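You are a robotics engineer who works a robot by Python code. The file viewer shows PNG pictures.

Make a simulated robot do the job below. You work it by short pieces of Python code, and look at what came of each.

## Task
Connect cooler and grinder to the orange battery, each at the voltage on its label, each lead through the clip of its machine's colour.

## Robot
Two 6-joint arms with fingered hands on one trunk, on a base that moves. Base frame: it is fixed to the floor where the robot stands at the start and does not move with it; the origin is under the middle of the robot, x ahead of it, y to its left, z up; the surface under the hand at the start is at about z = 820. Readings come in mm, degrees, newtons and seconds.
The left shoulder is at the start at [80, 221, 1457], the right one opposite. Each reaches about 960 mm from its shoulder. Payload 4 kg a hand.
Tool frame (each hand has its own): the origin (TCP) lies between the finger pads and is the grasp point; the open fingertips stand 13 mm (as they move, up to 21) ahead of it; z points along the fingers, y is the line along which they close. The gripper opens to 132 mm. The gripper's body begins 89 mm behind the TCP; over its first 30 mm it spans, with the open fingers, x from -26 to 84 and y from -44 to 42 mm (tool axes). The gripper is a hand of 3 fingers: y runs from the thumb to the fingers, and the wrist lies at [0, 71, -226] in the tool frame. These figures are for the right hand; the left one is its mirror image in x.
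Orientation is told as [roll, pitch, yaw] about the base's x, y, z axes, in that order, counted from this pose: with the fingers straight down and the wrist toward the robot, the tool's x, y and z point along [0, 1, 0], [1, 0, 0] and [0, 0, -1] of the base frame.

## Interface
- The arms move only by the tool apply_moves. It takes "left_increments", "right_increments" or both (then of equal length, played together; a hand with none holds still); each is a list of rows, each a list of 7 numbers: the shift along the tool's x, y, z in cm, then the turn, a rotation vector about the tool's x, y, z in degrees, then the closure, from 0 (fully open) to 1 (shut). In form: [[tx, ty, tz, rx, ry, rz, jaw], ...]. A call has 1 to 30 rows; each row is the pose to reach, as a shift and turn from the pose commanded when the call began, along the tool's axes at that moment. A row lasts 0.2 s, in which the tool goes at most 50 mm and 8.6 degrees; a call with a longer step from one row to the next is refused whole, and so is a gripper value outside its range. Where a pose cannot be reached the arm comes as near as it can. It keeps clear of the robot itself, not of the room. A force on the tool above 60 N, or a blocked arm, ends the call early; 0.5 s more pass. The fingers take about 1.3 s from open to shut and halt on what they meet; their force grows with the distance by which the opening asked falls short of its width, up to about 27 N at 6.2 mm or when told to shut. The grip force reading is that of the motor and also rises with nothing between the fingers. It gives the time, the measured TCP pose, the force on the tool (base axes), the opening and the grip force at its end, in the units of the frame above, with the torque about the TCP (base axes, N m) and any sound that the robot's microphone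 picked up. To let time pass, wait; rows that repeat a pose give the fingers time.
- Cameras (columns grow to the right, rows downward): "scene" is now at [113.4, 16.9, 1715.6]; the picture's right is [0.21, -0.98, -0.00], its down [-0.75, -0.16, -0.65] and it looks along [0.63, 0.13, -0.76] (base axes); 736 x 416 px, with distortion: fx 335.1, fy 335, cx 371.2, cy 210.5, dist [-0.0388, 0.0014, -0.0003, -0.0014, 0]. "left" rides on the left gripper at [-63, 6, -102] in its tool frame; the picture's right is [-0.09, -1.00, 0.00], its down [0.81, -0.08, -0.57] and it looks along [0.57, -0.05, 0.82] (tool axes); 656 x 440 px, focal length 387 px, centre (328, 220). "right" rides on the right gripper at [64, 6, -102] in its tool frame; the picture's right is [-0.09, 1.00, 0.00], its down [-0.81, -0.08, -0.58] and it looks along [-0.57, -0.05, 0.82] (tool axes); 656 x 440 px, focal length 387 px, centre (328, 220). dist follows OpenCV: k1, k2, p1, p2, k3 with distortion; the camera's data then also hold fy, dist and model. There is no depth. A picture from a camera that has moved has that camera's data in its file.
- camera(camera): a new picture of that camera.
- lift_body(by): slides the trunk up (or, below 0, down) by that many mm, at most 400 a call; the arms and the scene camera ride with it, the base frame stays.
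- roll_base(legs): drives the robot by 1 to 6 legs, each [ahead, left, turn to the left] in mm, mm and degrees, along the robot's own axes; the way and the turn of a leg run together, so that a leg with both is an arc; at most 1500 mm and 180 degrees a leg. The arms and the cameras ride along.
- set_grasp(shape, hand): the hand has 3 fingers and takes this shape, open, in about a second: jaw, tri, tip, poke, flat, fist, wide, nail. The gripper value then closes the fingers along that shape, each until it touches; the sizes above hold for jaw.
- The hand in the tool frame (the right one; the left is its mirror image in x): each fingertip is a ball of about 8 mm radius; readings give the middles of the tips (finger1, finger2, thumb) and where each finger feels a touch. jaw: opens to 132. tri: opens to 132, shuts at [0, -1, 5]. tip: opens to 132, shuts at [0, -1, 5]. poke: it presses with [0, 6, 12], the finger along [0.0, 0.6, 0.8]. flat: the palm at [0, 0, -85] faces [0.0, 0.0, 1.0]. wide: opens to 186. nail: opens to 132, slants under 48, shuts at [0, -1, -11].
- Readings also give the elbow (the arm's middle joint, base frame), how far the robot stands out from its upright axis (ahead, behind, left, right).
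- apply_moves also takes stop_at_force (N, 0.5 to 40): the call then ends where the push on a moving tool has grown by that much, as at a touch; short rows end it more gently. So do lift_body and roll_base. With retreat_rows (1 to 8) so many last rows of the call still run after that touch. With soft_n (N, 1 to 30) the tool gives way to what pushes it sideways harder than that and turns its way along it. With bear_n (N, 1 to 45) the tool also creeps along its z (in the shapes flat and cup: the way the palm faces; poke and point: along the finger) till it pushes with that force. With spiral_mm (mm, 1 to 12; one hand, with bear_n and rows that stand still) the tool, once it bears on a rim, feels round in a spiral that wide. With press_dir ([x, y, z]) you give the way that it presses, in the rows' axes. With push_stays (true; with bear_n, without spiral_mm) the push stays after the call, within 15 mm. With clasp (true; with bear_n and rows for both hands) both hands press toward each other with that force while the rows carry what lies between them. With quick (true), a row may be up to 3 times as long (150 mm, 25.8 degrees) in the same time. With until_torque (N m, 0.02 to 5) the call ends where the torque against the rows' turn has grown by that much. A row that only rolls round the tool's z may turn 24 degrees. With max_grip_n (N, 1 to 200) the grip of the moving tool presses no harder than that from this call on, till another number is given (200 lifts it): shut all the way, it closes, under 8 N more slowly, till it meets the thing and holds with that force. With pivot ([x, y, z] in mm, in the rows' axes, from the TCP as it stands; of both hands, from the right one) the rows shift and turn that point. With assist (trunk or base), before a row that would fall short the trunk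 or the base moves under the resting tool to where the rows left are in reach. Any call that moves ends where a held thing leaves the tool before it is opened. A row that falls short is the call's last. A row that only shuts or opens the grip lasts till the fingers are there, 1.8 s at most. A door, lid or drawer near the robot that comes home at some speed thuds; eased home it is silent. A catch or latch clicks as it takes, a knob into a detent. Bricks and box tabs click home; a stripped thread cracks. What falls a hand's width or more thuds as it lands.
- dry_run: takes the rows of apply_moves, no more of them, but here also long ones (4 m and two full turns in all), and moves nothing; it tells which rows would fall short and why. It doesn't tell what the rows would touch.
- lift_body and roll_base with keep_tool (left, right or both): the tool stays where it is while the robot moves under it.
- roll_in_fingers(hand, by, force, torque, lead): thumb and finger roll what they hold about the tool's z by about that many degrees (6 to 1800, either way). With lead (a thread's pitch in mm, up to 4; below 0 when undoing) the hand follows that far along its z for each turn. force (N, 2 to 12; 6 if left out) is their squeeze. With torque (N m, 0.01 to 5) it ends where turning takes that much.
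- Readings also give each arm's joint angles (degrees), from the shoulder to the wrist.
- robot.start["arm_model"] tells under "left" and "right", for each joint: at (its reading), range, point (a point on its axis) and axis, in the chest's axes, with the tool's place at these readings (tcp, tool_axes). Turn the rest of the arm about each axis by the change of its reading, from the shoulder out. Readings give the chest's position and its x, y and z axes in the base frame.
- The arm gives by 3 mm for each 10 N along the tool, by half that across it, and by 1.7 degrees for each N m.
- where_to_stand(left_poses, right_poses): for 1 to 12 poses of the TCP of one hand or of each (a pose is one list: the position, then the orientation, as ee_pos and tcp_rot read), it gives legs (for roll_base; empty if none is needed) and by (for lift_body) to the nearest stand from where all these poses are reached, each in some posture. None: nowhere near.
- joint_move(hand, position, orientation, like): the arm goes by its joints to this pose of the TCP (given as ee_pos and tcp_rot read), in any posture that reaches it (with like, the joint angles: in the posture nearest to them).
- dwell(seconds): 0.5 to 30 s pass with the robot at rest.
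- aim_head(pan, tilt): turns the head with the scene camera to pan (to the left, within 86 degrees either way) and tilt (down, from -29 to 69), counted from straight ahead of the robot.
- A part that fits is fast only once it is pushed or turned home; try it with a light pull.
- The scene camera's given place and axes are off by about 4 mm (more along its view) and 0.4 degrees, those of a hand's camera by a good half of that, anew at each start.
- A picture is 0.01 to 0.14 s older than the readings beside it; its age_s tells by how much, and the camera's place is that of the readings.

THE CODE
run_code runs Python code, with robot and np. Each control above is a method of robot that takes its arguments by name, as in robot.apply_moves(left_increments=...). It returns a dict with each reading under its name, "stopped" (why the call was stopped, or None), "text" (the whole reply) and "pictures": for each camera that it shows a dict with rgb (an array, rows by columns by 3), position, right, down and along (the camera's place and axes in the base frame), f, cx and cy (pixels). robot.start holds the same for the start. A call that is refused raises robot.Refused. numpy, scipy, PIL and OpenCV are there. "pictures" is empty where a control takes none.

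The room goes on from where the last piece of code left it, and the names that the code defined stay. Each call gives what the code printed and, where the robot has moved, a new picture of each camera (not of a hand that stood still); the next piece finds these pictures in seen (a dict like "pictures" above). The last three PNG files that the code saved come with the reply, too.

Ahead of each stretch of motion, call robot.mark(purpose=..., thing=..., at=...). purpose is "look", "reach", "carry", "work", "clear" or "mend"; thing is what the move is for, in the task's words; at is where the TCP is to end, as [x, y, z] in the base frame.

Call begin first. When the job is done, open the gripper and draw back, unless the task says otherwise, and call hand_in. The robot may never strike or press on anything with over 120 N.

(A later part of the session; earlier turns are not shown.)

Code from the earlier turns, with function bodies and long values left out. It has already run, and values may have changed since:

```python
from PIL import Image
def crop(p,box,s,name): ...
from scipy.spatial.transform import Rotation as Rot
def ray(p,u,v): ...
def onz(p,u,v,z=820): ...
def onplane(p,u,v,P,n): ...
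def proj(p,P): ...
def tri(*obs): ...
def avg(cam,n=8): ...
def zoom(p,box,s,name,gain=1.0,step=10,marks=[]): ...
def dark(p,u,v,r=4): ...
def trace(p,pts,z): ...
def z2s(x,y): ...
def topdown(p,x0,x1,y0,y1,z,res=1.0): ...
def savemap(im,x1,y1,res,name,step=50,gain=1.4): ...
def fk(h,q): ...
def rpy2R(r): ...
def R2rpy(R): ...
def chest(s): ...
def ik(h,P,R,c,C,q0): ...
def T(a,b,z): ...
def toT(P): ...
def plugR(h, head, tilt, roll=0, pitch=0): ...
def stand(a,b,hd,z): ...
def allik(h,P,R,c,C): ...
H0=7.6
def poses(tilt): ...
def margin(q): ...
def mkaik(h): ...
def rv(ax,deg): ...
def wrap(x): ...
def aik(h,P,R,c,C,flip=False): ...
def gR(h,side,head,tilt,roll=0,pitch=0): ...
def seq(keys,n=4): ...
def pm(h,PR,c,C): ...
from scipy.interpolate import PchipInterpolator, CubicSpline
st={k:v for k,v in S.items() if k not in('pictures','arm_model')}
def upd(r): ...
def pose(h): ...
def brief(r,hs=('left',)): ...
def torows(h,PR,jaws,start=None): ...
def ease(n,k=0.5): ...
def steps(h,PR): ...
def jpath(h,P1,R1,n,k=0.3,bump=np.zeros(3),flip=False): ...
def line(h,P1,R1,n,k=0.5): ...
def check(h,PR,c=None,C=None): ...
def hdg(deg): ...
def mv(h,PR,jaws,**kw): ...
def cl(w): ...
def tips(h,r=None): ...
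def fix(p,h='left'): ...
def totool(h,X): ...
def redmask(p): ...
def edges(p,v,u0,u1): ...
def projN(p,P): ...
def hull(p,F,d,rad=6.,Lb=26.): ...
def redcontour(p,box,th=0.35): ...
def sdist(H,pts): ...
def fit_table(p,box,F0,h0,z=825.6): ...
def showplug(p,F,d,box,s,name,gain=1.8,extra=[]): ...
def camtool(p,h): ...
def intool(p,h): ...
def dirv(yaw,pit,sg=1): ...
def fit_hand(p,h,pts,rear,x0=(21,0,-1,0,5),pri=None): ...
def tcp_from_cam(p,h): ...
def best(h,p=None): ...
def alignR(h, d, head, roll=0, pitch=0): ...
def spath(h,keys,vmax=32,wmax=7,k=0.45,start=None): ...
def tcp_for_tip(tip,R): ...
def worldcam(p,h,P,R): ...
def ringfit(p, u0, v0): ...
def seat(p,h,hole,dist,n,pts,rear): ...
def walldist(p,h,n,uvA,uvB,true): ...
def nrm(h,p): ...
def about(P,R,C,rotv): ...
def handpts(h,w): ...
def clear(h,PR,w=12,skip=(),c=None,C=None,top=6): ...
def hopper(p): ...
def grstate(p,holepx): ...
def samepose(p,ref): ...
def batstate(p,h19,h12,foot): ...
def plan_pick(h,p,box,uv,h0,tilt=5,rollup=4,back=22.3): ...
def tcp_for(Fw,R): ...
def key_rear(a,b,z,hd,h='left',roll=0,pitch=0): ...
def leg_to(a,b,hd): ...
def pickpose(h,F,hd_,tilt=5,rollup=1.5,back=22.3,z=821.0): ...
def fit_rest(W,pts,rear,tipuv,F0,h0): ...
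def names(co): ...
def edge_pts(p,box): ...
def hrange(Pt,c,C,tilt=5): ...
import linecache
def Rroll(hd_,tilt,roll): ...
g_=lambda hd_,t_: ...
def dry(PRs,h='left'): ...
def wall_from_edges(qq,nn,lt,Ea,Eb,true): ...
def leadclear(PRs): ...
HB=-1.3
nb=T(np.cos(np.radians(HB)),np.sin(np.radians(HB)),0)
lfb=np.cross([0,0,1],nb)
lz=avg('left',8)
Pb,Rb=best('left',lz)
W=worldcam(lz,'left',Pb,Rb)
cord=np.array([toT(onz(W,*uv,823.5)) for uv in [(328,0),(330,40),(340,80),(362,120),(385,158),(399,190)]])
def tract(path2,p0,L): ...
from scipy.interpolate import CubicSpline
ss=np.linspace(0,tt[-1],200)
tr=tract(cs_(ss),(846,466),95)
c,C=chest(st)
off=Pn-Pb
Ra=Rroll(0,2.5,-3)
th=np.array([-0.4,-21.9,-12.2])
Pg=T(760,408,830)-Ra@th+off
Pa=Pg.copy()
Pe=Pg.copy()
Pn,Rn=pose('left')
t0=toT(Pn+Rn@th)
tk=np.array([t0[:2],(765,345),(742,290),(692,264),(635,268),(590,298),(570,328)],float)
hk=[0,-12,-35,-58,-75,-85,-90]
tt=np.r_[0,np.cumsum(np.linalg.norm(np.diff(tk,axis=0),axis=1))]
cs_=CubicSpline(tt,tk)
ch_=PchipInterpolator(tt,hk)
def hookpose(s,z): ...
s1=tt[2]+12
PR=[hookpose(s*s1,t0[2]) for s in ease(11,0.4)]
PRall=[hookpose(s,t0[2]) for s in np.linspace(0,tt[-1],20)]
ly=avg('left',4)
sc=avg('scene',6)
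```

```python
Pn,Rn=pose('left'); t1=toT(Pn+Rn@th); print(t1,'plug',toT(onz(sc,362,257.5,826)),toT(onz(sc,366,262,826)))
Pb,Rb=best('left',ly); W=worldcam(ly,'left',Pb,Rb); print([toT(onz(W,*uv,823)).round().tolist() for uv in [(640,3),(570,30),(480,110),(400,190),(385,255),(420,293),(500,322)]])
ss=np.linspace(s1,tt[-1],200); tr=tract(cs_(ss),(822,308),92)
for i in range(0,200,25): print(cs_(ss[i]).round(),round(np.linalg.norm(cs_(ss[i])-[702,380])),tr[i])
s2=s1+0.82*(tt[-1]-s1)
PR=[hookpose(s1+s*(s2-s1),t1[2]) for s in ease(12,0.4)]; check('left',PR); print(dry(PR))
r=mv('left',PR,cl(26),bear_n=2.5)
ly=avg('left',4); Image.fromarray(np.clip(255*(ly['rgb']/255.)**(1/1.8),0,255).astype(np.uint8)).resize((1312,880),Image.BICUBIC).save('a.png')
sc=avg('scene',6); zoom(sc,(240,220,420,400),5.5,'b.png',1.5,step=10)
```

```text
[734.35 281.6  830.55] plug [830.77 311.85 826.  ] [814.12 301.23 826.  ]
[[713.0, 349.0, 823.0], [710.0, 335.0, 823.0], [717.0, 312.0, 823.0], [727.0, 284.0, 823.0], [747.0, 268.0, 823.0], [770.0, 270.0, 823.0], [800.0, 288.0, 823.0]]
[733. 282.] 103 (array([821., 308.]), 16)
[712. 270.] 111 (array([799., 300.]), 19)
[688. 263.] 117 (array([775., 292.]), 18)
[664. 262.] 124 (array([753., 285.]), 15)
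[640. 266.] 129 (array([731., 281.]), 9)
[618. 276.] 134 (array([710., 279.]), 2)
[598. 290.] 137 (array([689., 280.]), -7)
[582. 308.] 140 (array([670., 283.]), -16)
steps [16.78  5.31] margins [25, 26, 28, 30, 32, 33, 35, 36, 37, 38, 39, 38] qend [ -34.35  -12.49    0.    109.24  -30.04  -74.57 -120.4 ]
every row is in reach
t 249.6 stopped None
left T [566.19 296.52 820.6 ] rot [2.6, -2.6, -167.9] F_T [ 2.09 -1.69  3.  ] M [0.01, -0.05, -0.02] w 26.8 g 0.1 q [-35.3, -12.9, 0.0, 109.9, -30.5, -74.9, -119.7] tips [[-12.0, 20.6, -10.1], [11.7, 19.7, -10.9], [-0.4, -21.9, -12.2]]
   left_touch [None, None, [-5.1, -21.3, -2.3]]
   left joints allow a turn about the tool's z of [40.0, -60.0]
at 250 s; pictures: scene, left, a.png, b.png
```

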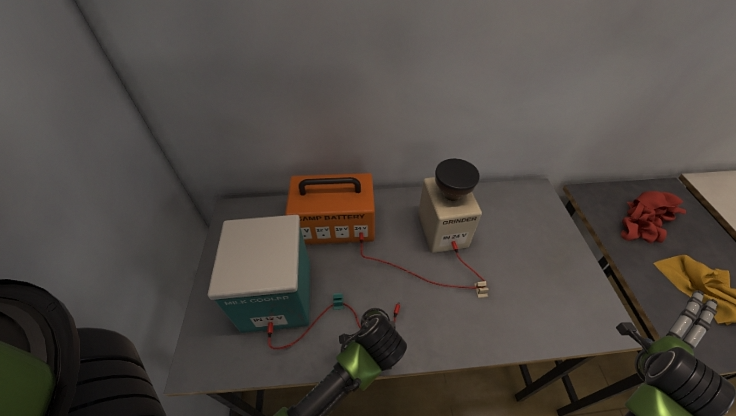

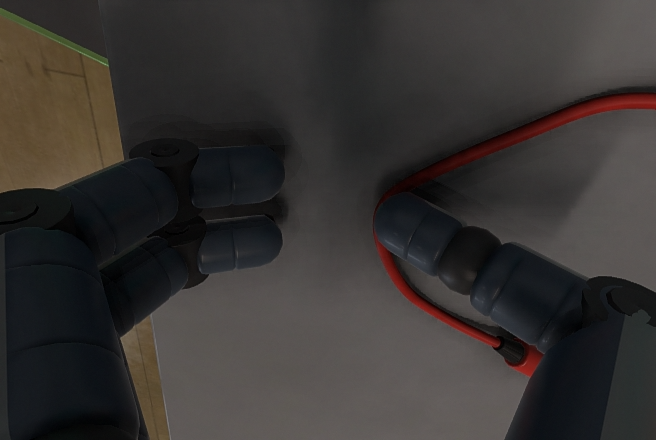

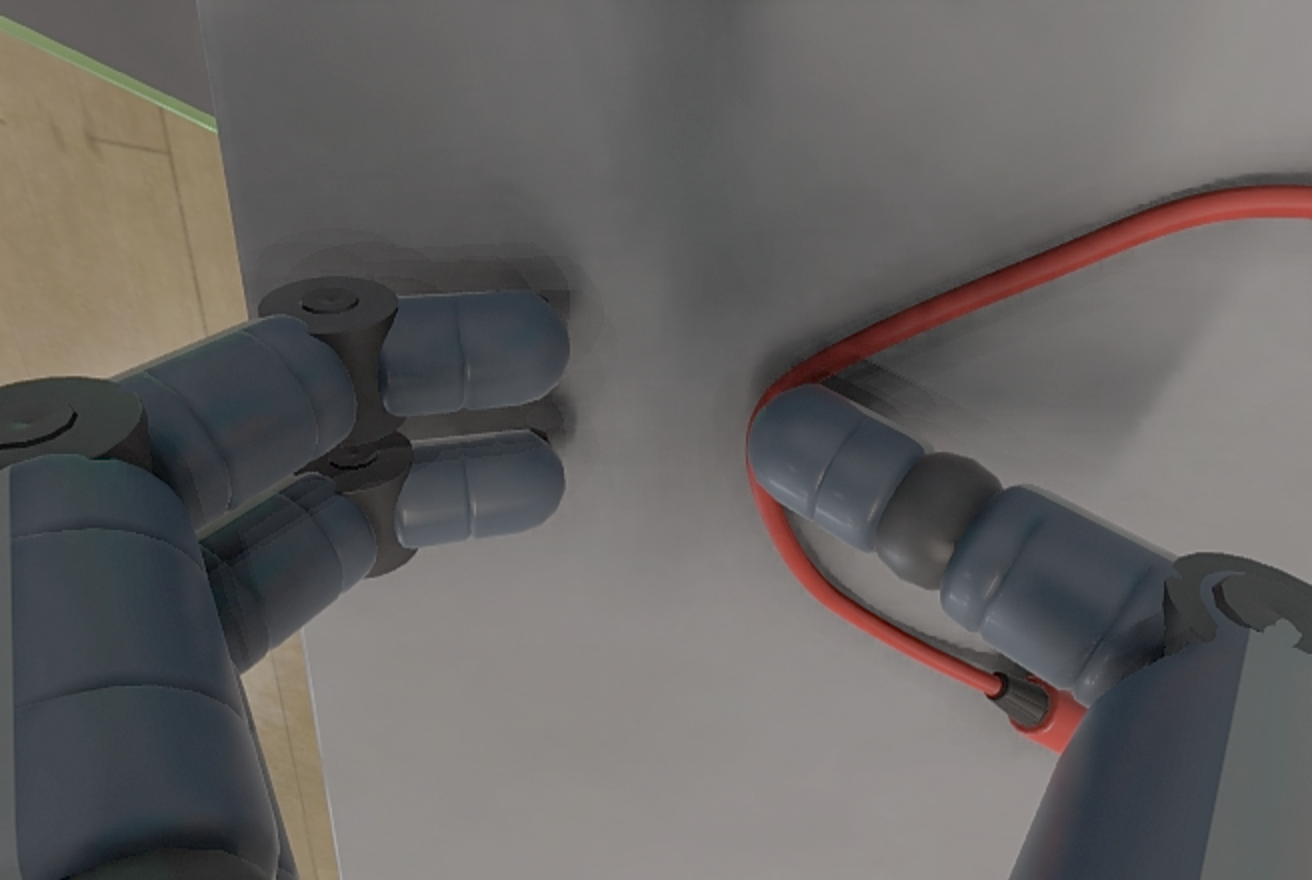

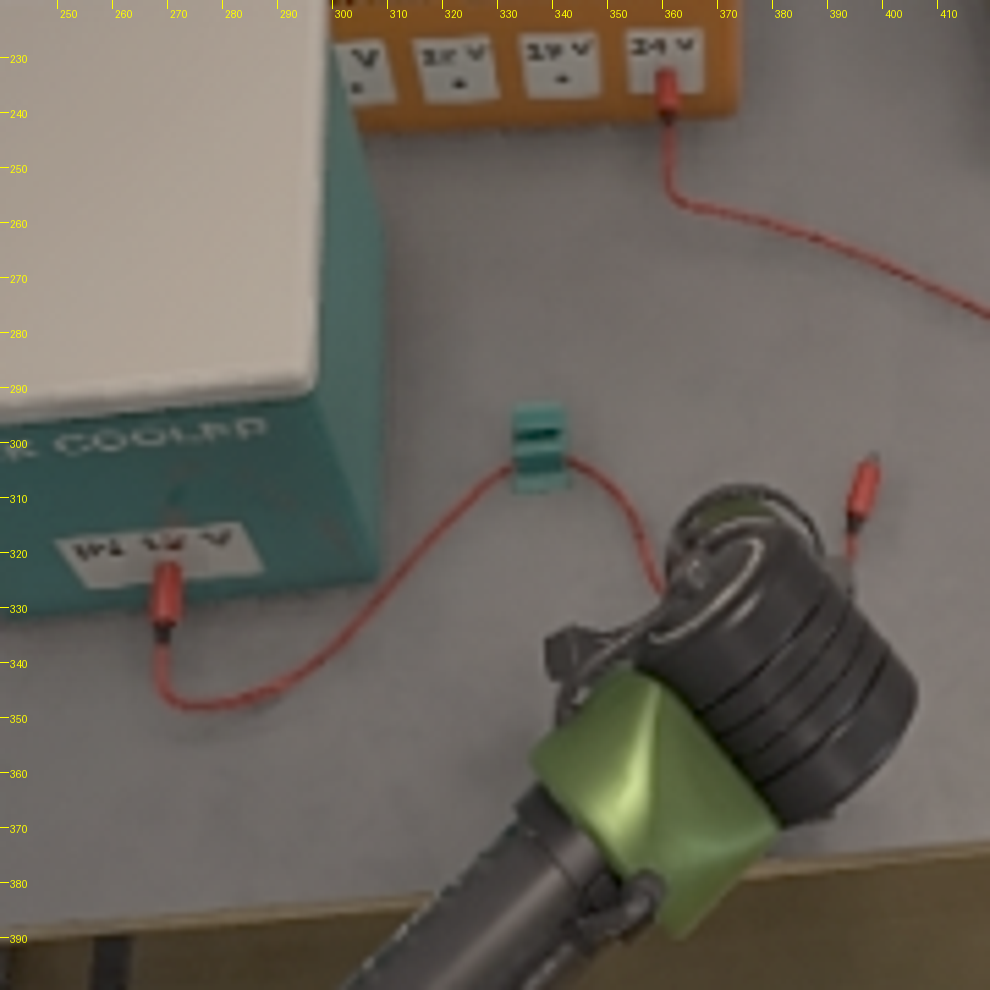

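```python
fb=onz(sc,397.7,304.3,825.8); rb=onz(sc,394.5,316,826); hB=np.degrees(np.arctan2(*(fb-rb)[[1,0]])); print(toT(fb),toT(rb),hB-H0)
Pb,Rb=best('left',ly); W=worldcam(ly,'left',Pb,Rb); rb2=onz(W,499,342,826); print(toT(rb2))
FB=fb+(rb2-rb)
Pg,Ra=pickpose('left',FB,hB-1.0,tilt=3.5,rollup=1.5,z=818.5); print(toT(Pg),R2rpy(Ra))
Pn,Rn=pose('left')
ks=[(Pn-Rn[:,1]*7+[0,0,5],Rn),(Pn-Rn[:,1]*14+[0,0,24],Rn),((Pn+Pg)/2+[0,0,40],Rroll(-55,4,-2)),(Pg+[0,0,36],Ra)]
path=spath('left',ks,vmax=18,wmax=7,k=0.4); check('left',path); print(aik('left',Pg,Ra,*chest(st)))
d_=dry(path); print(d_); assert d_.startswith('every')
robot.mark(purpose='mend',thing='dropped plug of the short lead: pick it up',at=[float(x) for x in Pg])
r=mv('left',path,[cl(26)]*4+[cl(22)]*(len(path)-4))
lz=avg('left',8); zoom(lz,(260,80,400,240),6,'b.png',1.6,step=10)
```

```text
[673.44 226.71 825.8 ] [641.46 239.73 826.  ] -22.155917907257688
[641.43 248.33 826.  ]
[653.12 243.83 818.5 ] [   3.5    -1.5  -108.65]
steps [13.15  8.32] margins [37, 36, 35, 35, 31, 27, 22, 17, 14, 11, 8, 7, 5] qend [ -32.64   11.02    0.     88.86  -38.64 -109.8   -75.48]
(array([ -32.64,   10.95,    0.  ,   82.96,  -37.48, -105.09,  -71.63]), np.float64(9.906025542085047))
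every row is in reach
t 252.9 stopped None
left T [652.18 241.57 853.2 ] rot [3.7, -1.6, -108.6] F_T [ 0.93  0.89 -0.3 ] M [0.02, 0.01, -0.01] w 22.2 g 0.1 q [-33.1, 10.5, 0.0, 90.0, -38.8, -110.3, -75.3] tips [[-11.6, 18.9, -11.1], [12.2, 18.7, -11.4], [0.0, -20.0, -11.7]]
   left joints allow a turn about the tool's z of [100.0, 0.0]
at 253 s; pictures: scene, left, b.png
```

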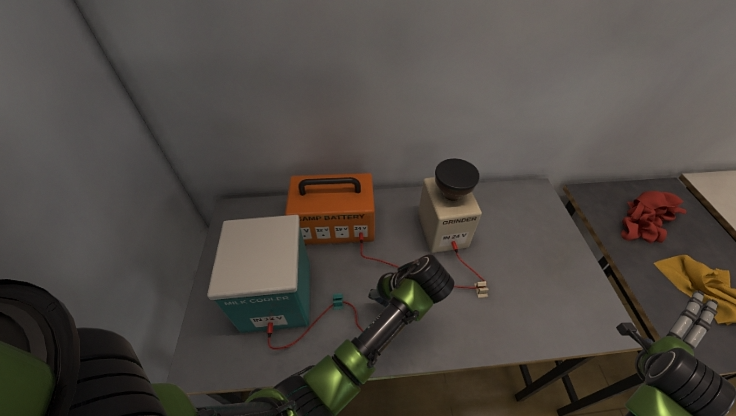

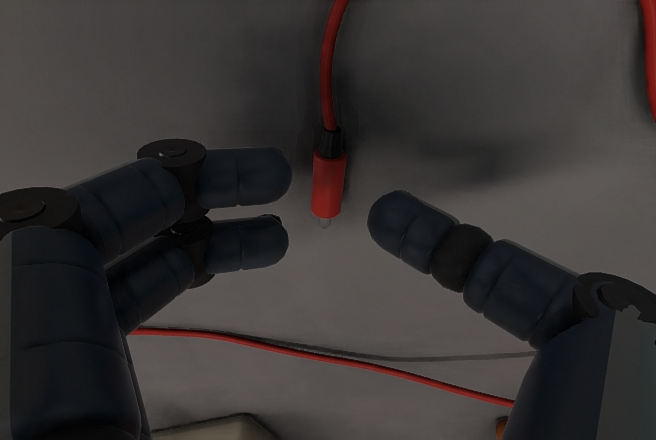

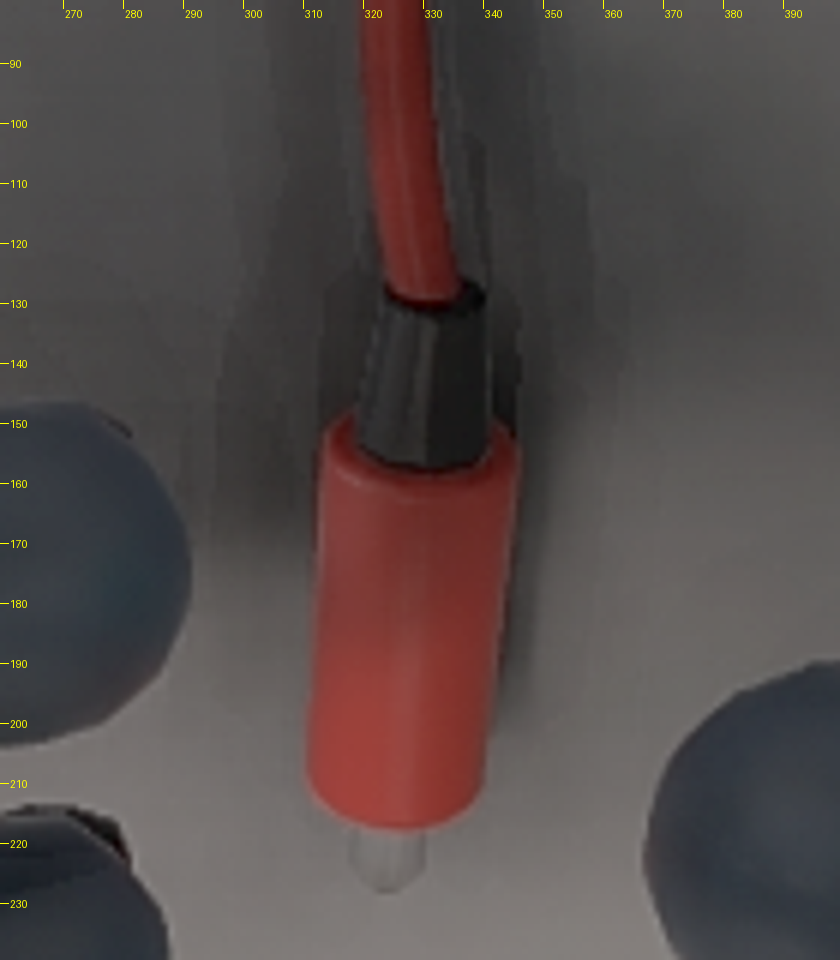

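```python
Pb,Rb=best('left',lz); W=worldcam(lz,'left',Pb,Rb); Pn,Rn=pose('left'); off=Pn-Pb; print(toT(Pb),off)
pts=[(313.3,155),(312.4,172),(311.5,190),(310.5,207),(312.5,213),(318,216.5),(325.5,217.7),(333,216.8),(338.3,213),(340.5,206),(342.4,190),(344.5,172),(346.2,156)]
FB,dB=fit_rest(W,pts,(332,127),(323.8,228.3),FB,hB); hB=np.degrees(np.arctan2(dB[1],dB[0]))
_,Ra=pickpose('left',FB,hB-1.0,tilt=2.5,rollup=1.0)
Pg=FB-dB*21.7-Ra@np.array([0,0.1,-8.5])+off; print(toT(Pg),R2rpy(Ra))
Pa=Pg.copy(); Pa[2]=826; Pe=Pg.copy(); Pe[2]=814
PR=line('left',Pa,Ra,3,0)+[(Pa+(Pe-Pa)*s,Ra) for s in np.linspace(0,1,5)[1:]]; check('left',PR)
r=mv('left',PR,cl(22),stop_at_force=4)
ly=avg('left',8); zoom(ly,(260,150,400,300),6,'b.png',2.0,step=10)
```

```text
[652.22 242.53 854.37] [ 0.09 -0.96 -1.17]
front [675.3  231.32 826.06] heading -25.04486022244639 pin-down 0.7994495284432811 [-0.1 -0.1  0.  -0.1 -0.4 -0.3  0.2 -0.1  0.3 -0.2 -0.2 -0.2 -0.2  0.1
  0.2 -0.2  0.3  0.3]
[655.9  239.32 816.71] [   2.5    -1.   -111.49]
steps [9.18 1.07] margins [7, 8, 10, 10, 11, 11, 11] qend [ -32.66   11.85    0.     81.22  -38.   -103.52  -74.08]
t 255.4 stopped stopped in row 7 (left hand): the force on the tool changed by as much as was asked; the commanded pose now lies on the row's line, as far along as the tool got
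left T [656.93 241.64 818.9 ] rot [2.1, -1.0, -111.4] F_T [-0.25 -0.37  1.2 ] M [0.04, 0.02, 0.01] w 23.2 g 0.0 q [-32.9, 11.3, 0.0, 83.1, -38.2, -104.9, -74.8] tips [[-11.6, 18.9, -11.1], [12.2, 18.7, -11.4], [0.0, -20.0, -11.7]]
   left_touch [None, None, [-5.6, -18.9, -0.7]]
   left joints allow a turn about the tool's z of [90.0, -20.0]
   stopped in row 7 (left hand) the force on the tool changed by as much as was asked; the commanded pose now lies on the row's line, as far along as the tool got
at 255 s; pictures: scene, left, b.png
```

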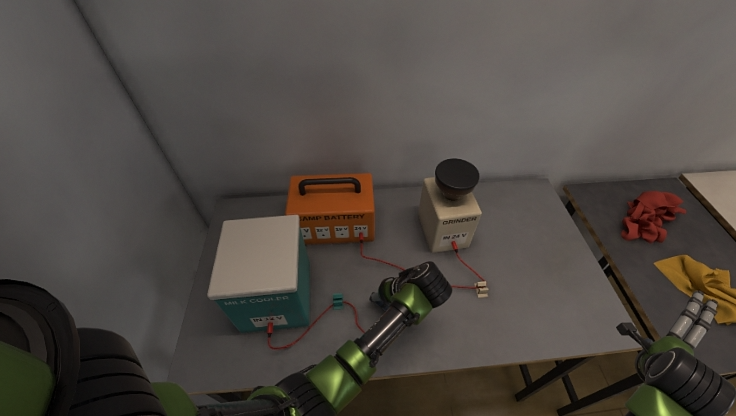

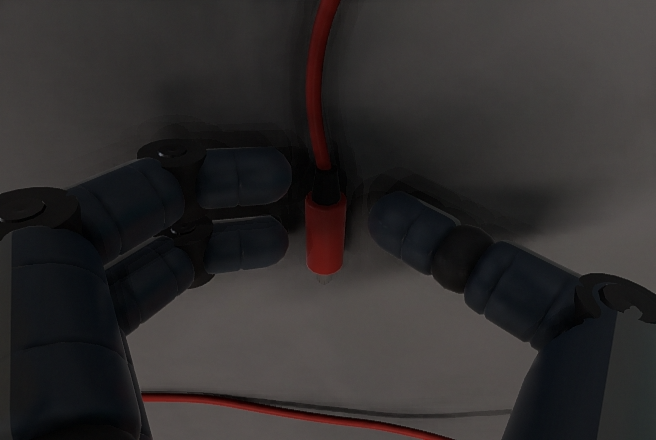

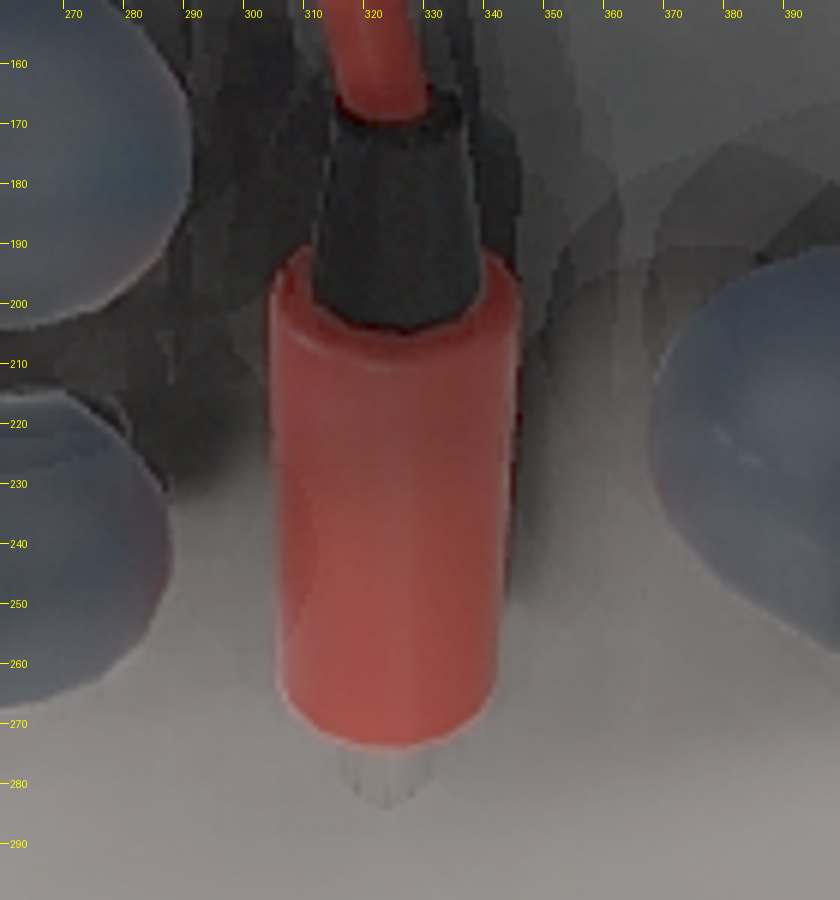

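```python
pts=[(304.3,200),(304.8,220),(305.3,240),(305.8,261),(309,268.5),(315,272.5),(324,274),(333,272.8),(339.5,268.3),(342.3,259),(343.7,240),(345,220),(346.3,200)]
F6,d6=fit_hand(ly,'left',pts,(326,166),x0=(22,0,-5,-4,3.5)); print([np.round(F6-d6*(F6[0]-x_)/d6[0],1)[1:].tolist() for x_ in (12,0,-12)])
Pn,Rn=pose('left'); nail=np.array([-5.3,-18.9,-1.5]); piv=Pn+Rn@nail
Rl=Rn@Rot.from_euler('x',1.5,degrees=True).as_matrix()
y0=(F6-d6*F6[0]/d6[0])[1]
Pl=piv-Rl@nail+Rn[:,1]*float(np.clip(y0-0.5,-1.3,1.3))+hdg(hB)*float(np.clip(F6[0]-21.7,-1,1)); print(toT(Pl-Pn))
rows=torows('left',[(Pl,Rl)]*8,[cl(22),cl(22),cl(16),1,1,1,1,1])
r=upd(robot.apply_moves(left_increments=rows,bear_n=6,max_grip_n=10)); brief(r)
ly=r['pictures'].get('left') or robot.camera(camera='left')['pictures']['left']
zoom(ly,(260,150,400,300),6,'b.png',2.0,step=10)
```

```text
fit [21.0, -0.48, -5.77, -3.99, 3.74] res [-0.2 -0.1  0.   0.1 -0.  -0.1  0.2 -0.2  0.   0.2 -0.  -0.1 -0.2  0.
 -0.   0.1 -0.3]
[[0.2, -6.4], [1.0, -7.1], [1.8, -7.9]]
[-0.84 -0.1  -0.49]
t 257.9 stopped None
left T [657.12 240.81 817.  ] rot [2.2, 0.5, -111.3] F_T [-0.42  0.66  5.3 ] M [-0.01, 0.04, 0.02] w 12.0 g 9.8 q [-33.6, 11.9, 0.0, 81.4, -39.4, -104.9, -74.0] tips [[-11.3, 11.9, -13.1], [11.9, 12.7, -12.9], [0.9, -10.8, -15.3]]
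   left_mean force [-0.43, 0.14, 4.13]
   left_touch [[-12.4, 8.8, -8.8], [11.6, 6.2, -10.9], [-0.8, -4.5, -11.5]]
   right_mean force [-0.03, 0.13, -0.01]
   left joints allow a turn about the tool's z of [90.0, -20.0]
at 258 s; pictures: scene, left, b.png
```

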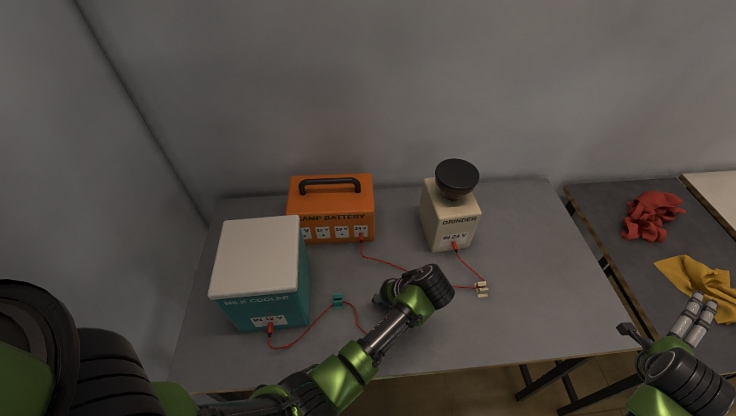

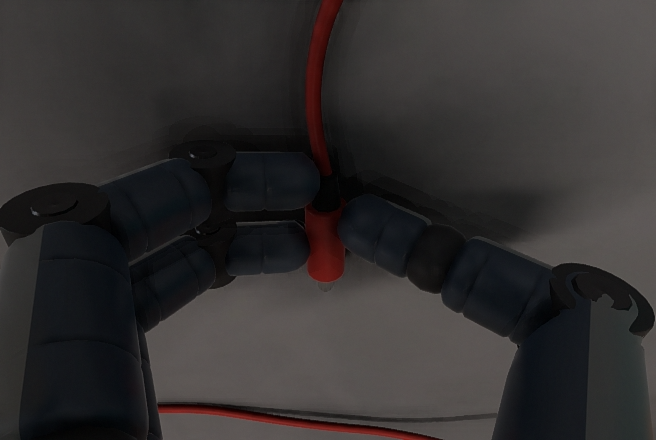

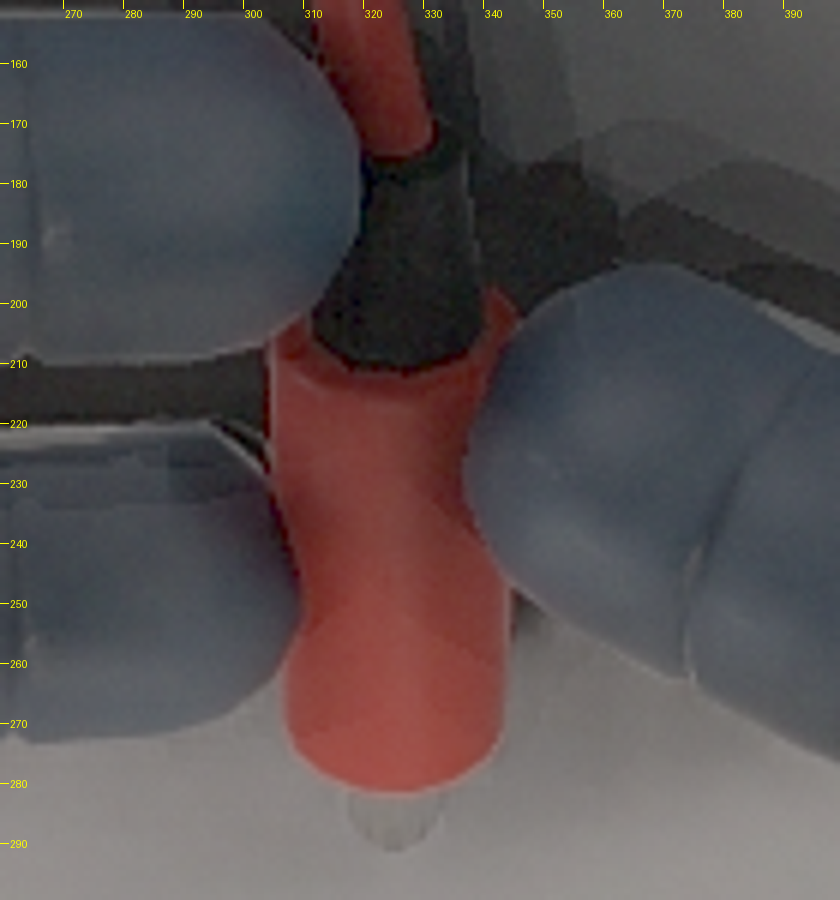

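```python
pts=[(304.3,208),(304.6,220),(306.8,264),(308,273),(314,279),(325,281.9),(335,280),(341.5,275),(343.7,265),(344.8,250),(345.3,202)]
Fh,dh=fit_hand(ly,'left',pts,(327.5,172.5),x0=(22,-1,-7.5,-4,3.5)); Fh=Fh+np.array([0,0,2.5]); dh=dirv(-3.5,4.0)
Sb=T(896.5,428,868.3)
Rin=alignR('left',dh,H0+HB,26,1.5); Pt=Sb-nb*(10.5+9)-Rin@Fh; print(toT(Pt),R2rpy(Rin))
Pn,Rn=pose('left')
first=[(Pn+T(0,0,4),Rn),(Pn+T(1,0,12),Rn)]
ks=[(Pn+T(12,4,30),Rroll(-29,6,3)),(T(735,290,868),Rroll(-22,9,14)),(T(792,358,873),Rroll(-12,8,22)),(T(830,412,868),Rroll(-6,6,26)),(Pt,Rin)]
p3=first+spath('left',ks,vmax=24,wmax=6.5,k=0.4,start=first[-1]); print(len(p3)); check('left',p3); clear('left',p3[3:],w=6,top=3); print(leadclear(p3))
d_=dry(p3); print(d_); assert d_.startswith('every')
robot.mark(purpose='carry',thing='short lead to the battery, 12 V socket',at=[float(x) for x in Pt])
r=mv('left',p3,1,max_grip_n=8)
lz=r['pictures'].get('left') or robot.camera(camera='left')['pictures']['left']
zoom(lz,(240,150,450,430),3.8,'a.png',1.8,step=10)
```

```text
fit [21.55, -0.94, -8.6, -4.6, 3.52] res [-0.3 -0.4  0.3  0.2  0.1 -0.1 -0.1 -0.   0.3 -0.   0.  -1.   0.1  0.
 -0.4]
[856.19 432.58 861.09] [  3.96  26.28 -86.85]
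17
steps [23.73  3.87] margins [10, 9, 9, 10, 10, 10, 9, 9, 8, 8, 8, 8, 8, 9, 9, 10, 12] qend [ -10.48   35.07    0.     43.75  -62.18 -103.23  -67.63]
clearance [((8.3, 'tm', 12), 'cool'), ((19.8, 'fd', 13), 'bat'), ((30.9, 'fd', 0), 'table')]
[93, 92, 91, 89, 82, 73, 59, 46, 34, 24, 25, 19, 26, 31, 36, 41, 46]
every row is in reach
t 262.0 stopped None
left T [855.02 433.32 858.1 ] rot [3.8, 26.2, -87.0] F_T [-0.69  0.09  0.1 ] M [-0.01, -0.04, -0.01] w 9.1 g 8.2 q [-10.6, 33.0, 0.0, 47.4, -62.5, -103.9, -69.0] tips [[-11.6, 11.0, -11.9], [12.0, 11.5, -11.2], [0.1, -11.8, -13.5]]
   left_touch [[-11.5, 4.5, -10.1], [11.5, 5.7, -10.3], [-0.1, -5.3, -10.3]]
   left joints allow a turn about the tool's z of [90.0, -40.0]
at 262 s; pictures: scene, left, a.png
```

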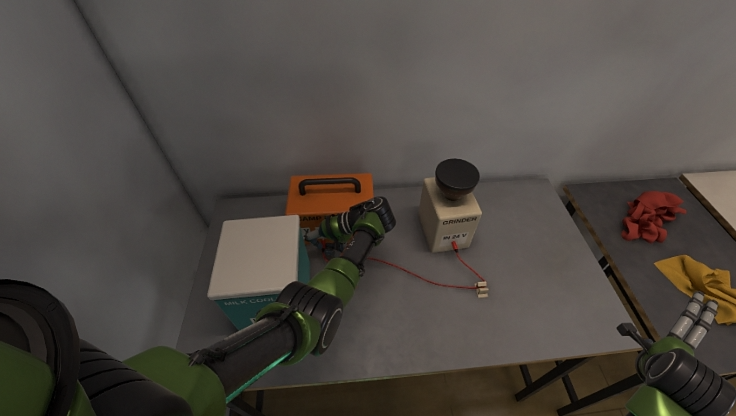

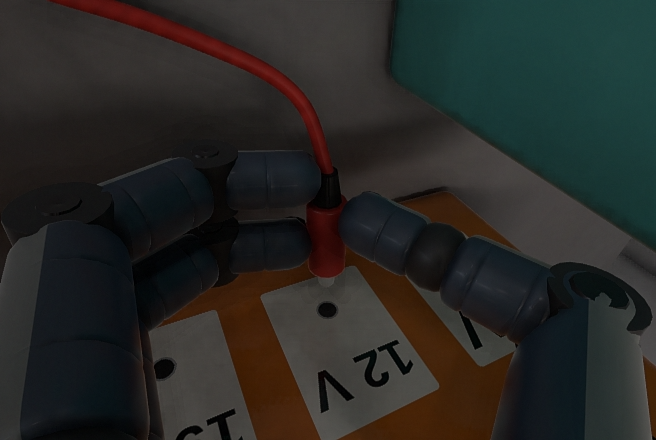

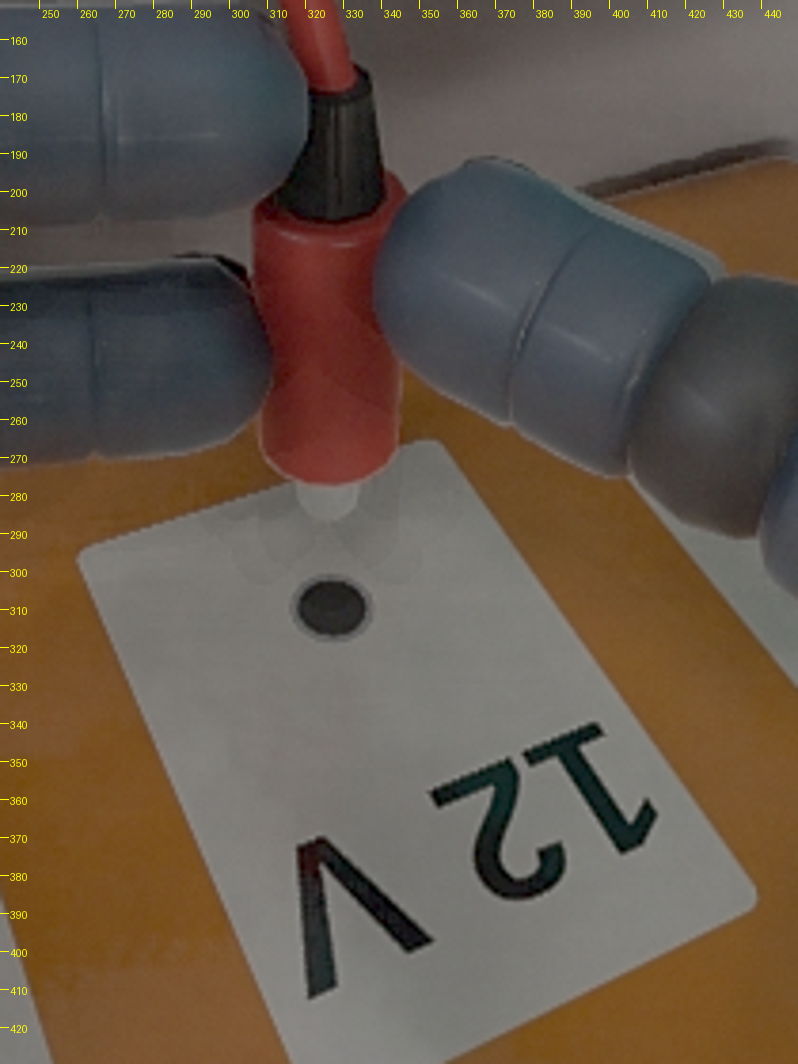

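```python
Pb,Rb=best('left',lz); nn=nb@Rb; qq=intool(lz,'left'); lt=lfb@Rb
wd=wall_from_edges(qq,nn,lt,[(358.5,269),(437,381.5)],[(261.5,300),(315.5,428)],39.75); print(wd,toT(Pb))
Hc=onplane(qq,327.0,309.5,nn*wd,nn); H19=onplane(qq,163.5,369.3,nn*wd,nn); print(Hc,toT(Pb+Rb@Hc),toT(Pb+Rb@H19),np.linalg.norm(Hc-H19))
pts=[(306.2,207),(306.4,219),(308,261),(309.5,269),(315,274.3),(326,277.3),(336,275.5),(342.3,270.5),(344.4,261),(345.6,247),(346,199)]
Fh,dh=fit_hand(lz,'left',pts,(329,170),x0=(22,-1,-5.5,-4,4.5))
showplug(qq,Fh,dh,(290,155,365,325),5.5,'a.png',gain=2.0,extra=[proj(qq,Fh+dh*7.75)])
e=Rb@(Hc-Fh-dh*10.5); et=Hc-nn*(e@nb)-Fh-dh*10.5; print('along',e@nb,'left',e@lfb,'up',e[2],'dir',toT(Rb@dh), 'in tool',et,'n',nn,'d',dh)
Pn,Rn=pose('left'); clear('left',[(Pn+nb*(e@nb+10.5),Rn)],w=7,top=3)
```

```text
[7.5, 7.0, -26.6, -26.9]
41.261652491225774 [854.74 433.53 858.59]
[41.98 -3.35 -7.23] [895.9  428.84 869.04] [894.64 373.22 868.63] 55.62887547412721
fit [21.84, -1.27, -6.15, -4.4, 4.25] res [-0.2 -0.3  0.2  0.2  0.1 -0.  -0.2 -0.1  0.3 -0.1  0.2 -0.9  0.2 -0.1
 -0.2]
along 9.547342938614978 left -0.4995665761593031 up 2.7974684053368066 dir [ 1.   -0.01  0.03] in tool [ 0.21 -0.79 -2.72] n [ 0.99 -0.05  0.09] d [ 0.99 -0.08  0.07]
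clearance [((1.0, 'fd', 0), 'bat'), ((26.1, 'tm', 0), 'cool'), ((31.8, 'fd', 0), 'table')]
at 262 s; pictures: a.png
```

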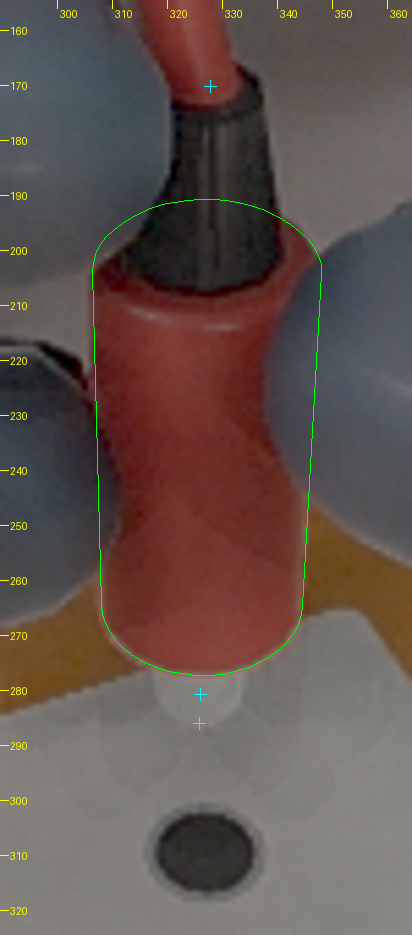

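```python
Pn,Rn=pose('left'); offv=Rn@np.array([0.25,-0.8,-3.2])
PR=[(Pn+nb*s+offv*min(1,s/6.),Rn) for s in (2,4,6,8,9.7,11.2,12.7,14.2,15.7,17)]
check('left',PR)
robot.mark(purpose='work',thing='short lead plug into the battery, 12 V socket',at=[float(x) for x in Pn+nb*20+offv])
r=mv('left',PR,1.0,stop_at_force=4.5)
lz=r['pictures'].get('left') or robot.camera(camera='left')['pictures']['left']
zoom(lz,(270,150,390,320),6,'a.png',gain=2.0,step=10); zoom(lz,(220,220,480,440),3.8,'b.png',1.8,step=20)
```

```text
steps [2.28 0.  ] margins [12, 12, 12, 13, 13, 13, 13, 13, 12, 11] qend [  -9.7    38.96    0.     37.14  -61.84 -101.22  -65.61]
t 264.0 stopped stopped in row 8 (left hand): the held thing left the tool; the commanded pose is now the measured one
left T [868.04 432.6  860.7 ] rot [3.8, 26.2, -87.0] F_T [0.08 0.59 0.2 ] M [0.0, -0.01, 0.04] w 0.2 g 5.1 q [-10.1, 36.1, 0.0, 42.6, -62.3, -102.7, -67.6] tips [[-12.6, 6.3, -11.7], [11.7, 6.4, -10.8], [0.1, -6.5, -11.9]]
   left joints allow a turn about the tool's z of [90.0, -30.0]
   stopped in row 8 (left hand) the held thing left the tool; the commanded pose is now the measured one
at 264 s; pictures: scene, left, a.png, b.png
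```

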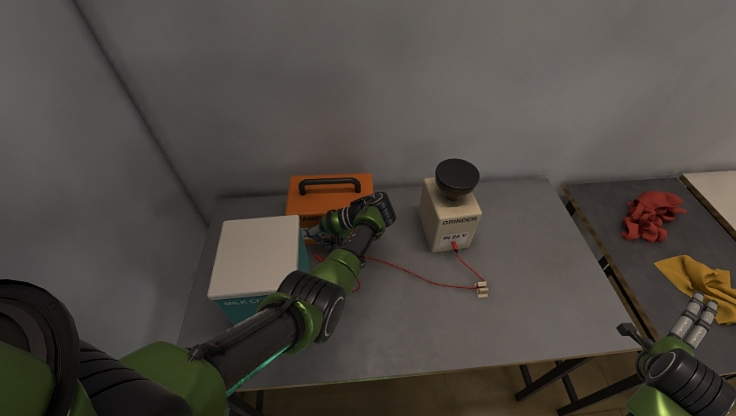

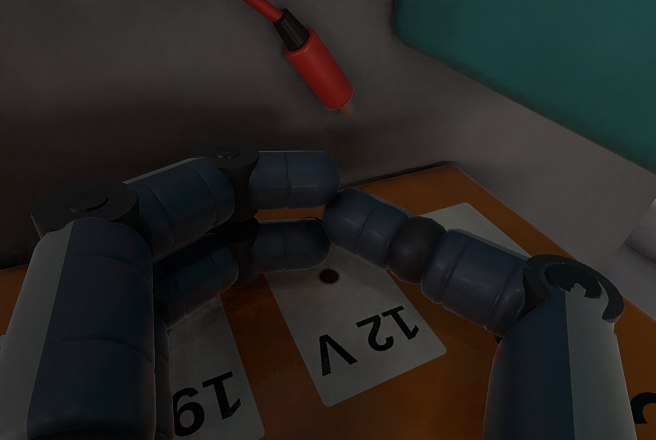

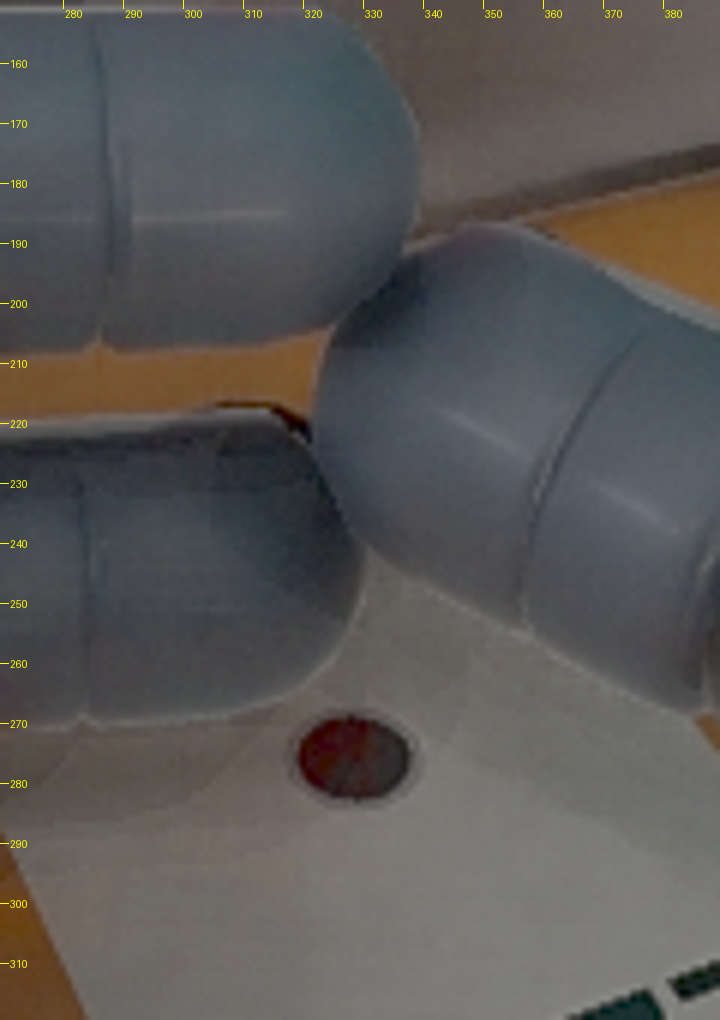

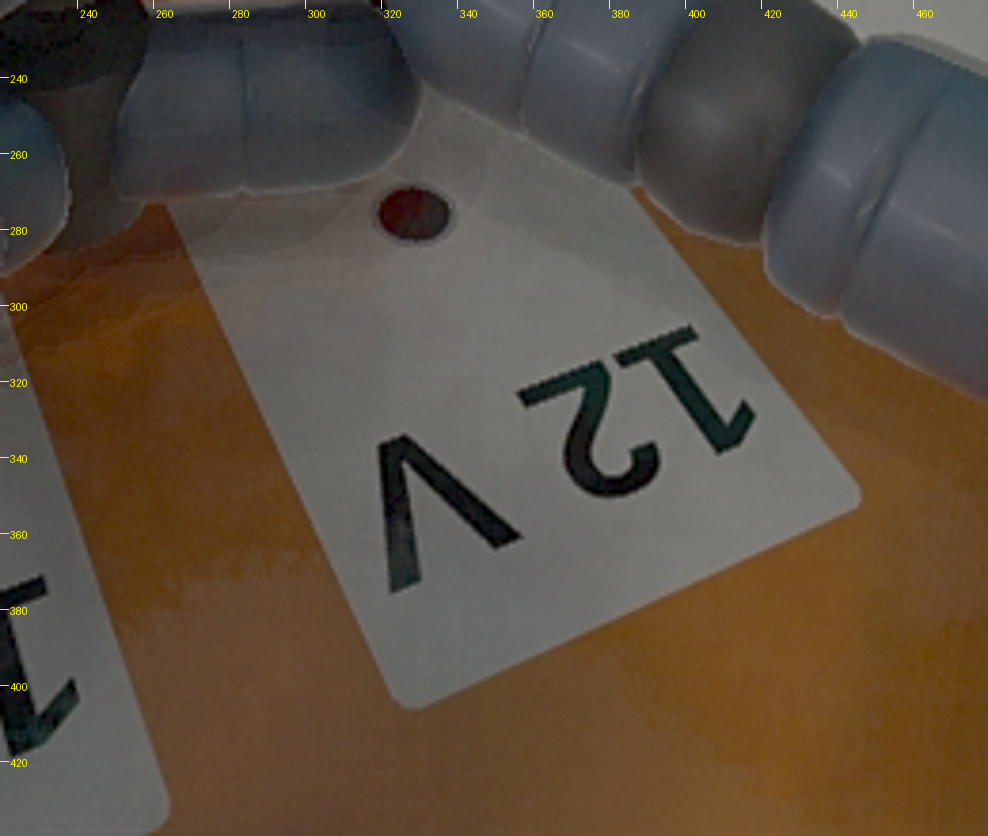

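```python
lz=avg('left',10); Pb,Rb=best('left',lz); W=worldcam(lz,'left',Pb,Rb); nn=nb@Rb; qq=intool(lz,'left'); lt=lfb@Rb
wd=wall_from_edges(qq,nn,lt,[(390,274),(444.5,346.5)],[(265.5,277),(322,400)],39.75); print(wd,toT(Pb))
for w_ in (wd-1,wd,wd+1):
    Hc=onplane(qq,328.5,275.8,nn*w_,nn); g_0=(w_-Fh@nn)/(dh@nn); print('gap %.1f'%g_0,'hole - axis',Hc-(Fh+dh*g_0),toT(Pb+Rb@Hc))
for nm,uv,z_ in [('front',(338,96),825.8),('rear',(285,16),826),('cord',(250,0),825)]: print(nm,toT(onz(W,*uv,z_)))
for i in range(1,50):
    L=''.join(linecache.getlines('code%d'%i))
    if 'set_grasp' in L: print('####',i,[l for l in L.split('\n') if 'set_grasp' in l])
sc=avg('scene',8); zoom(sc,(240,220,420,400),5.5,'b.png',1.5,step=10)
```

```text
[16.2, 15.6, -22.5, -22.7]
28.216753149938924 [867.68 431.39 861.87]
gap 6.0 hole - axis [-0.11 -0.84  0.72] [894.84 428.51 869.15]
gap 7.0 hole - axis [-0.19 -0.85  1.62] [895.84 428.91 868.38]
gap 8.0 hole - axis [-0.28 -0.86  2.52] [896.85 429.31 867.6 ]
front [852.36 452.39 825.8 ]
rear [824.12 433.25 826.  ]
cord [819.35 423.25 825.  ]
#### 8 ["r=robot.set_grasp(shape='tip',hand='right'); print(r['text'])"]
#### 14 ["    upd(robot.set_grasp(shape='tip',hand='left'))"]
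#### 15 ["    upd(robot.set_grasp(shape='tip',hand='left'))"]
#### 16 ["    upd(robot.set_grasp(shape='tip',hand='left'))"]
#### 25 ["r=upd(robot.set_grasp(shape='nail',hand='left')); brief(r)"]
at 264 s; pictures: b.png
```

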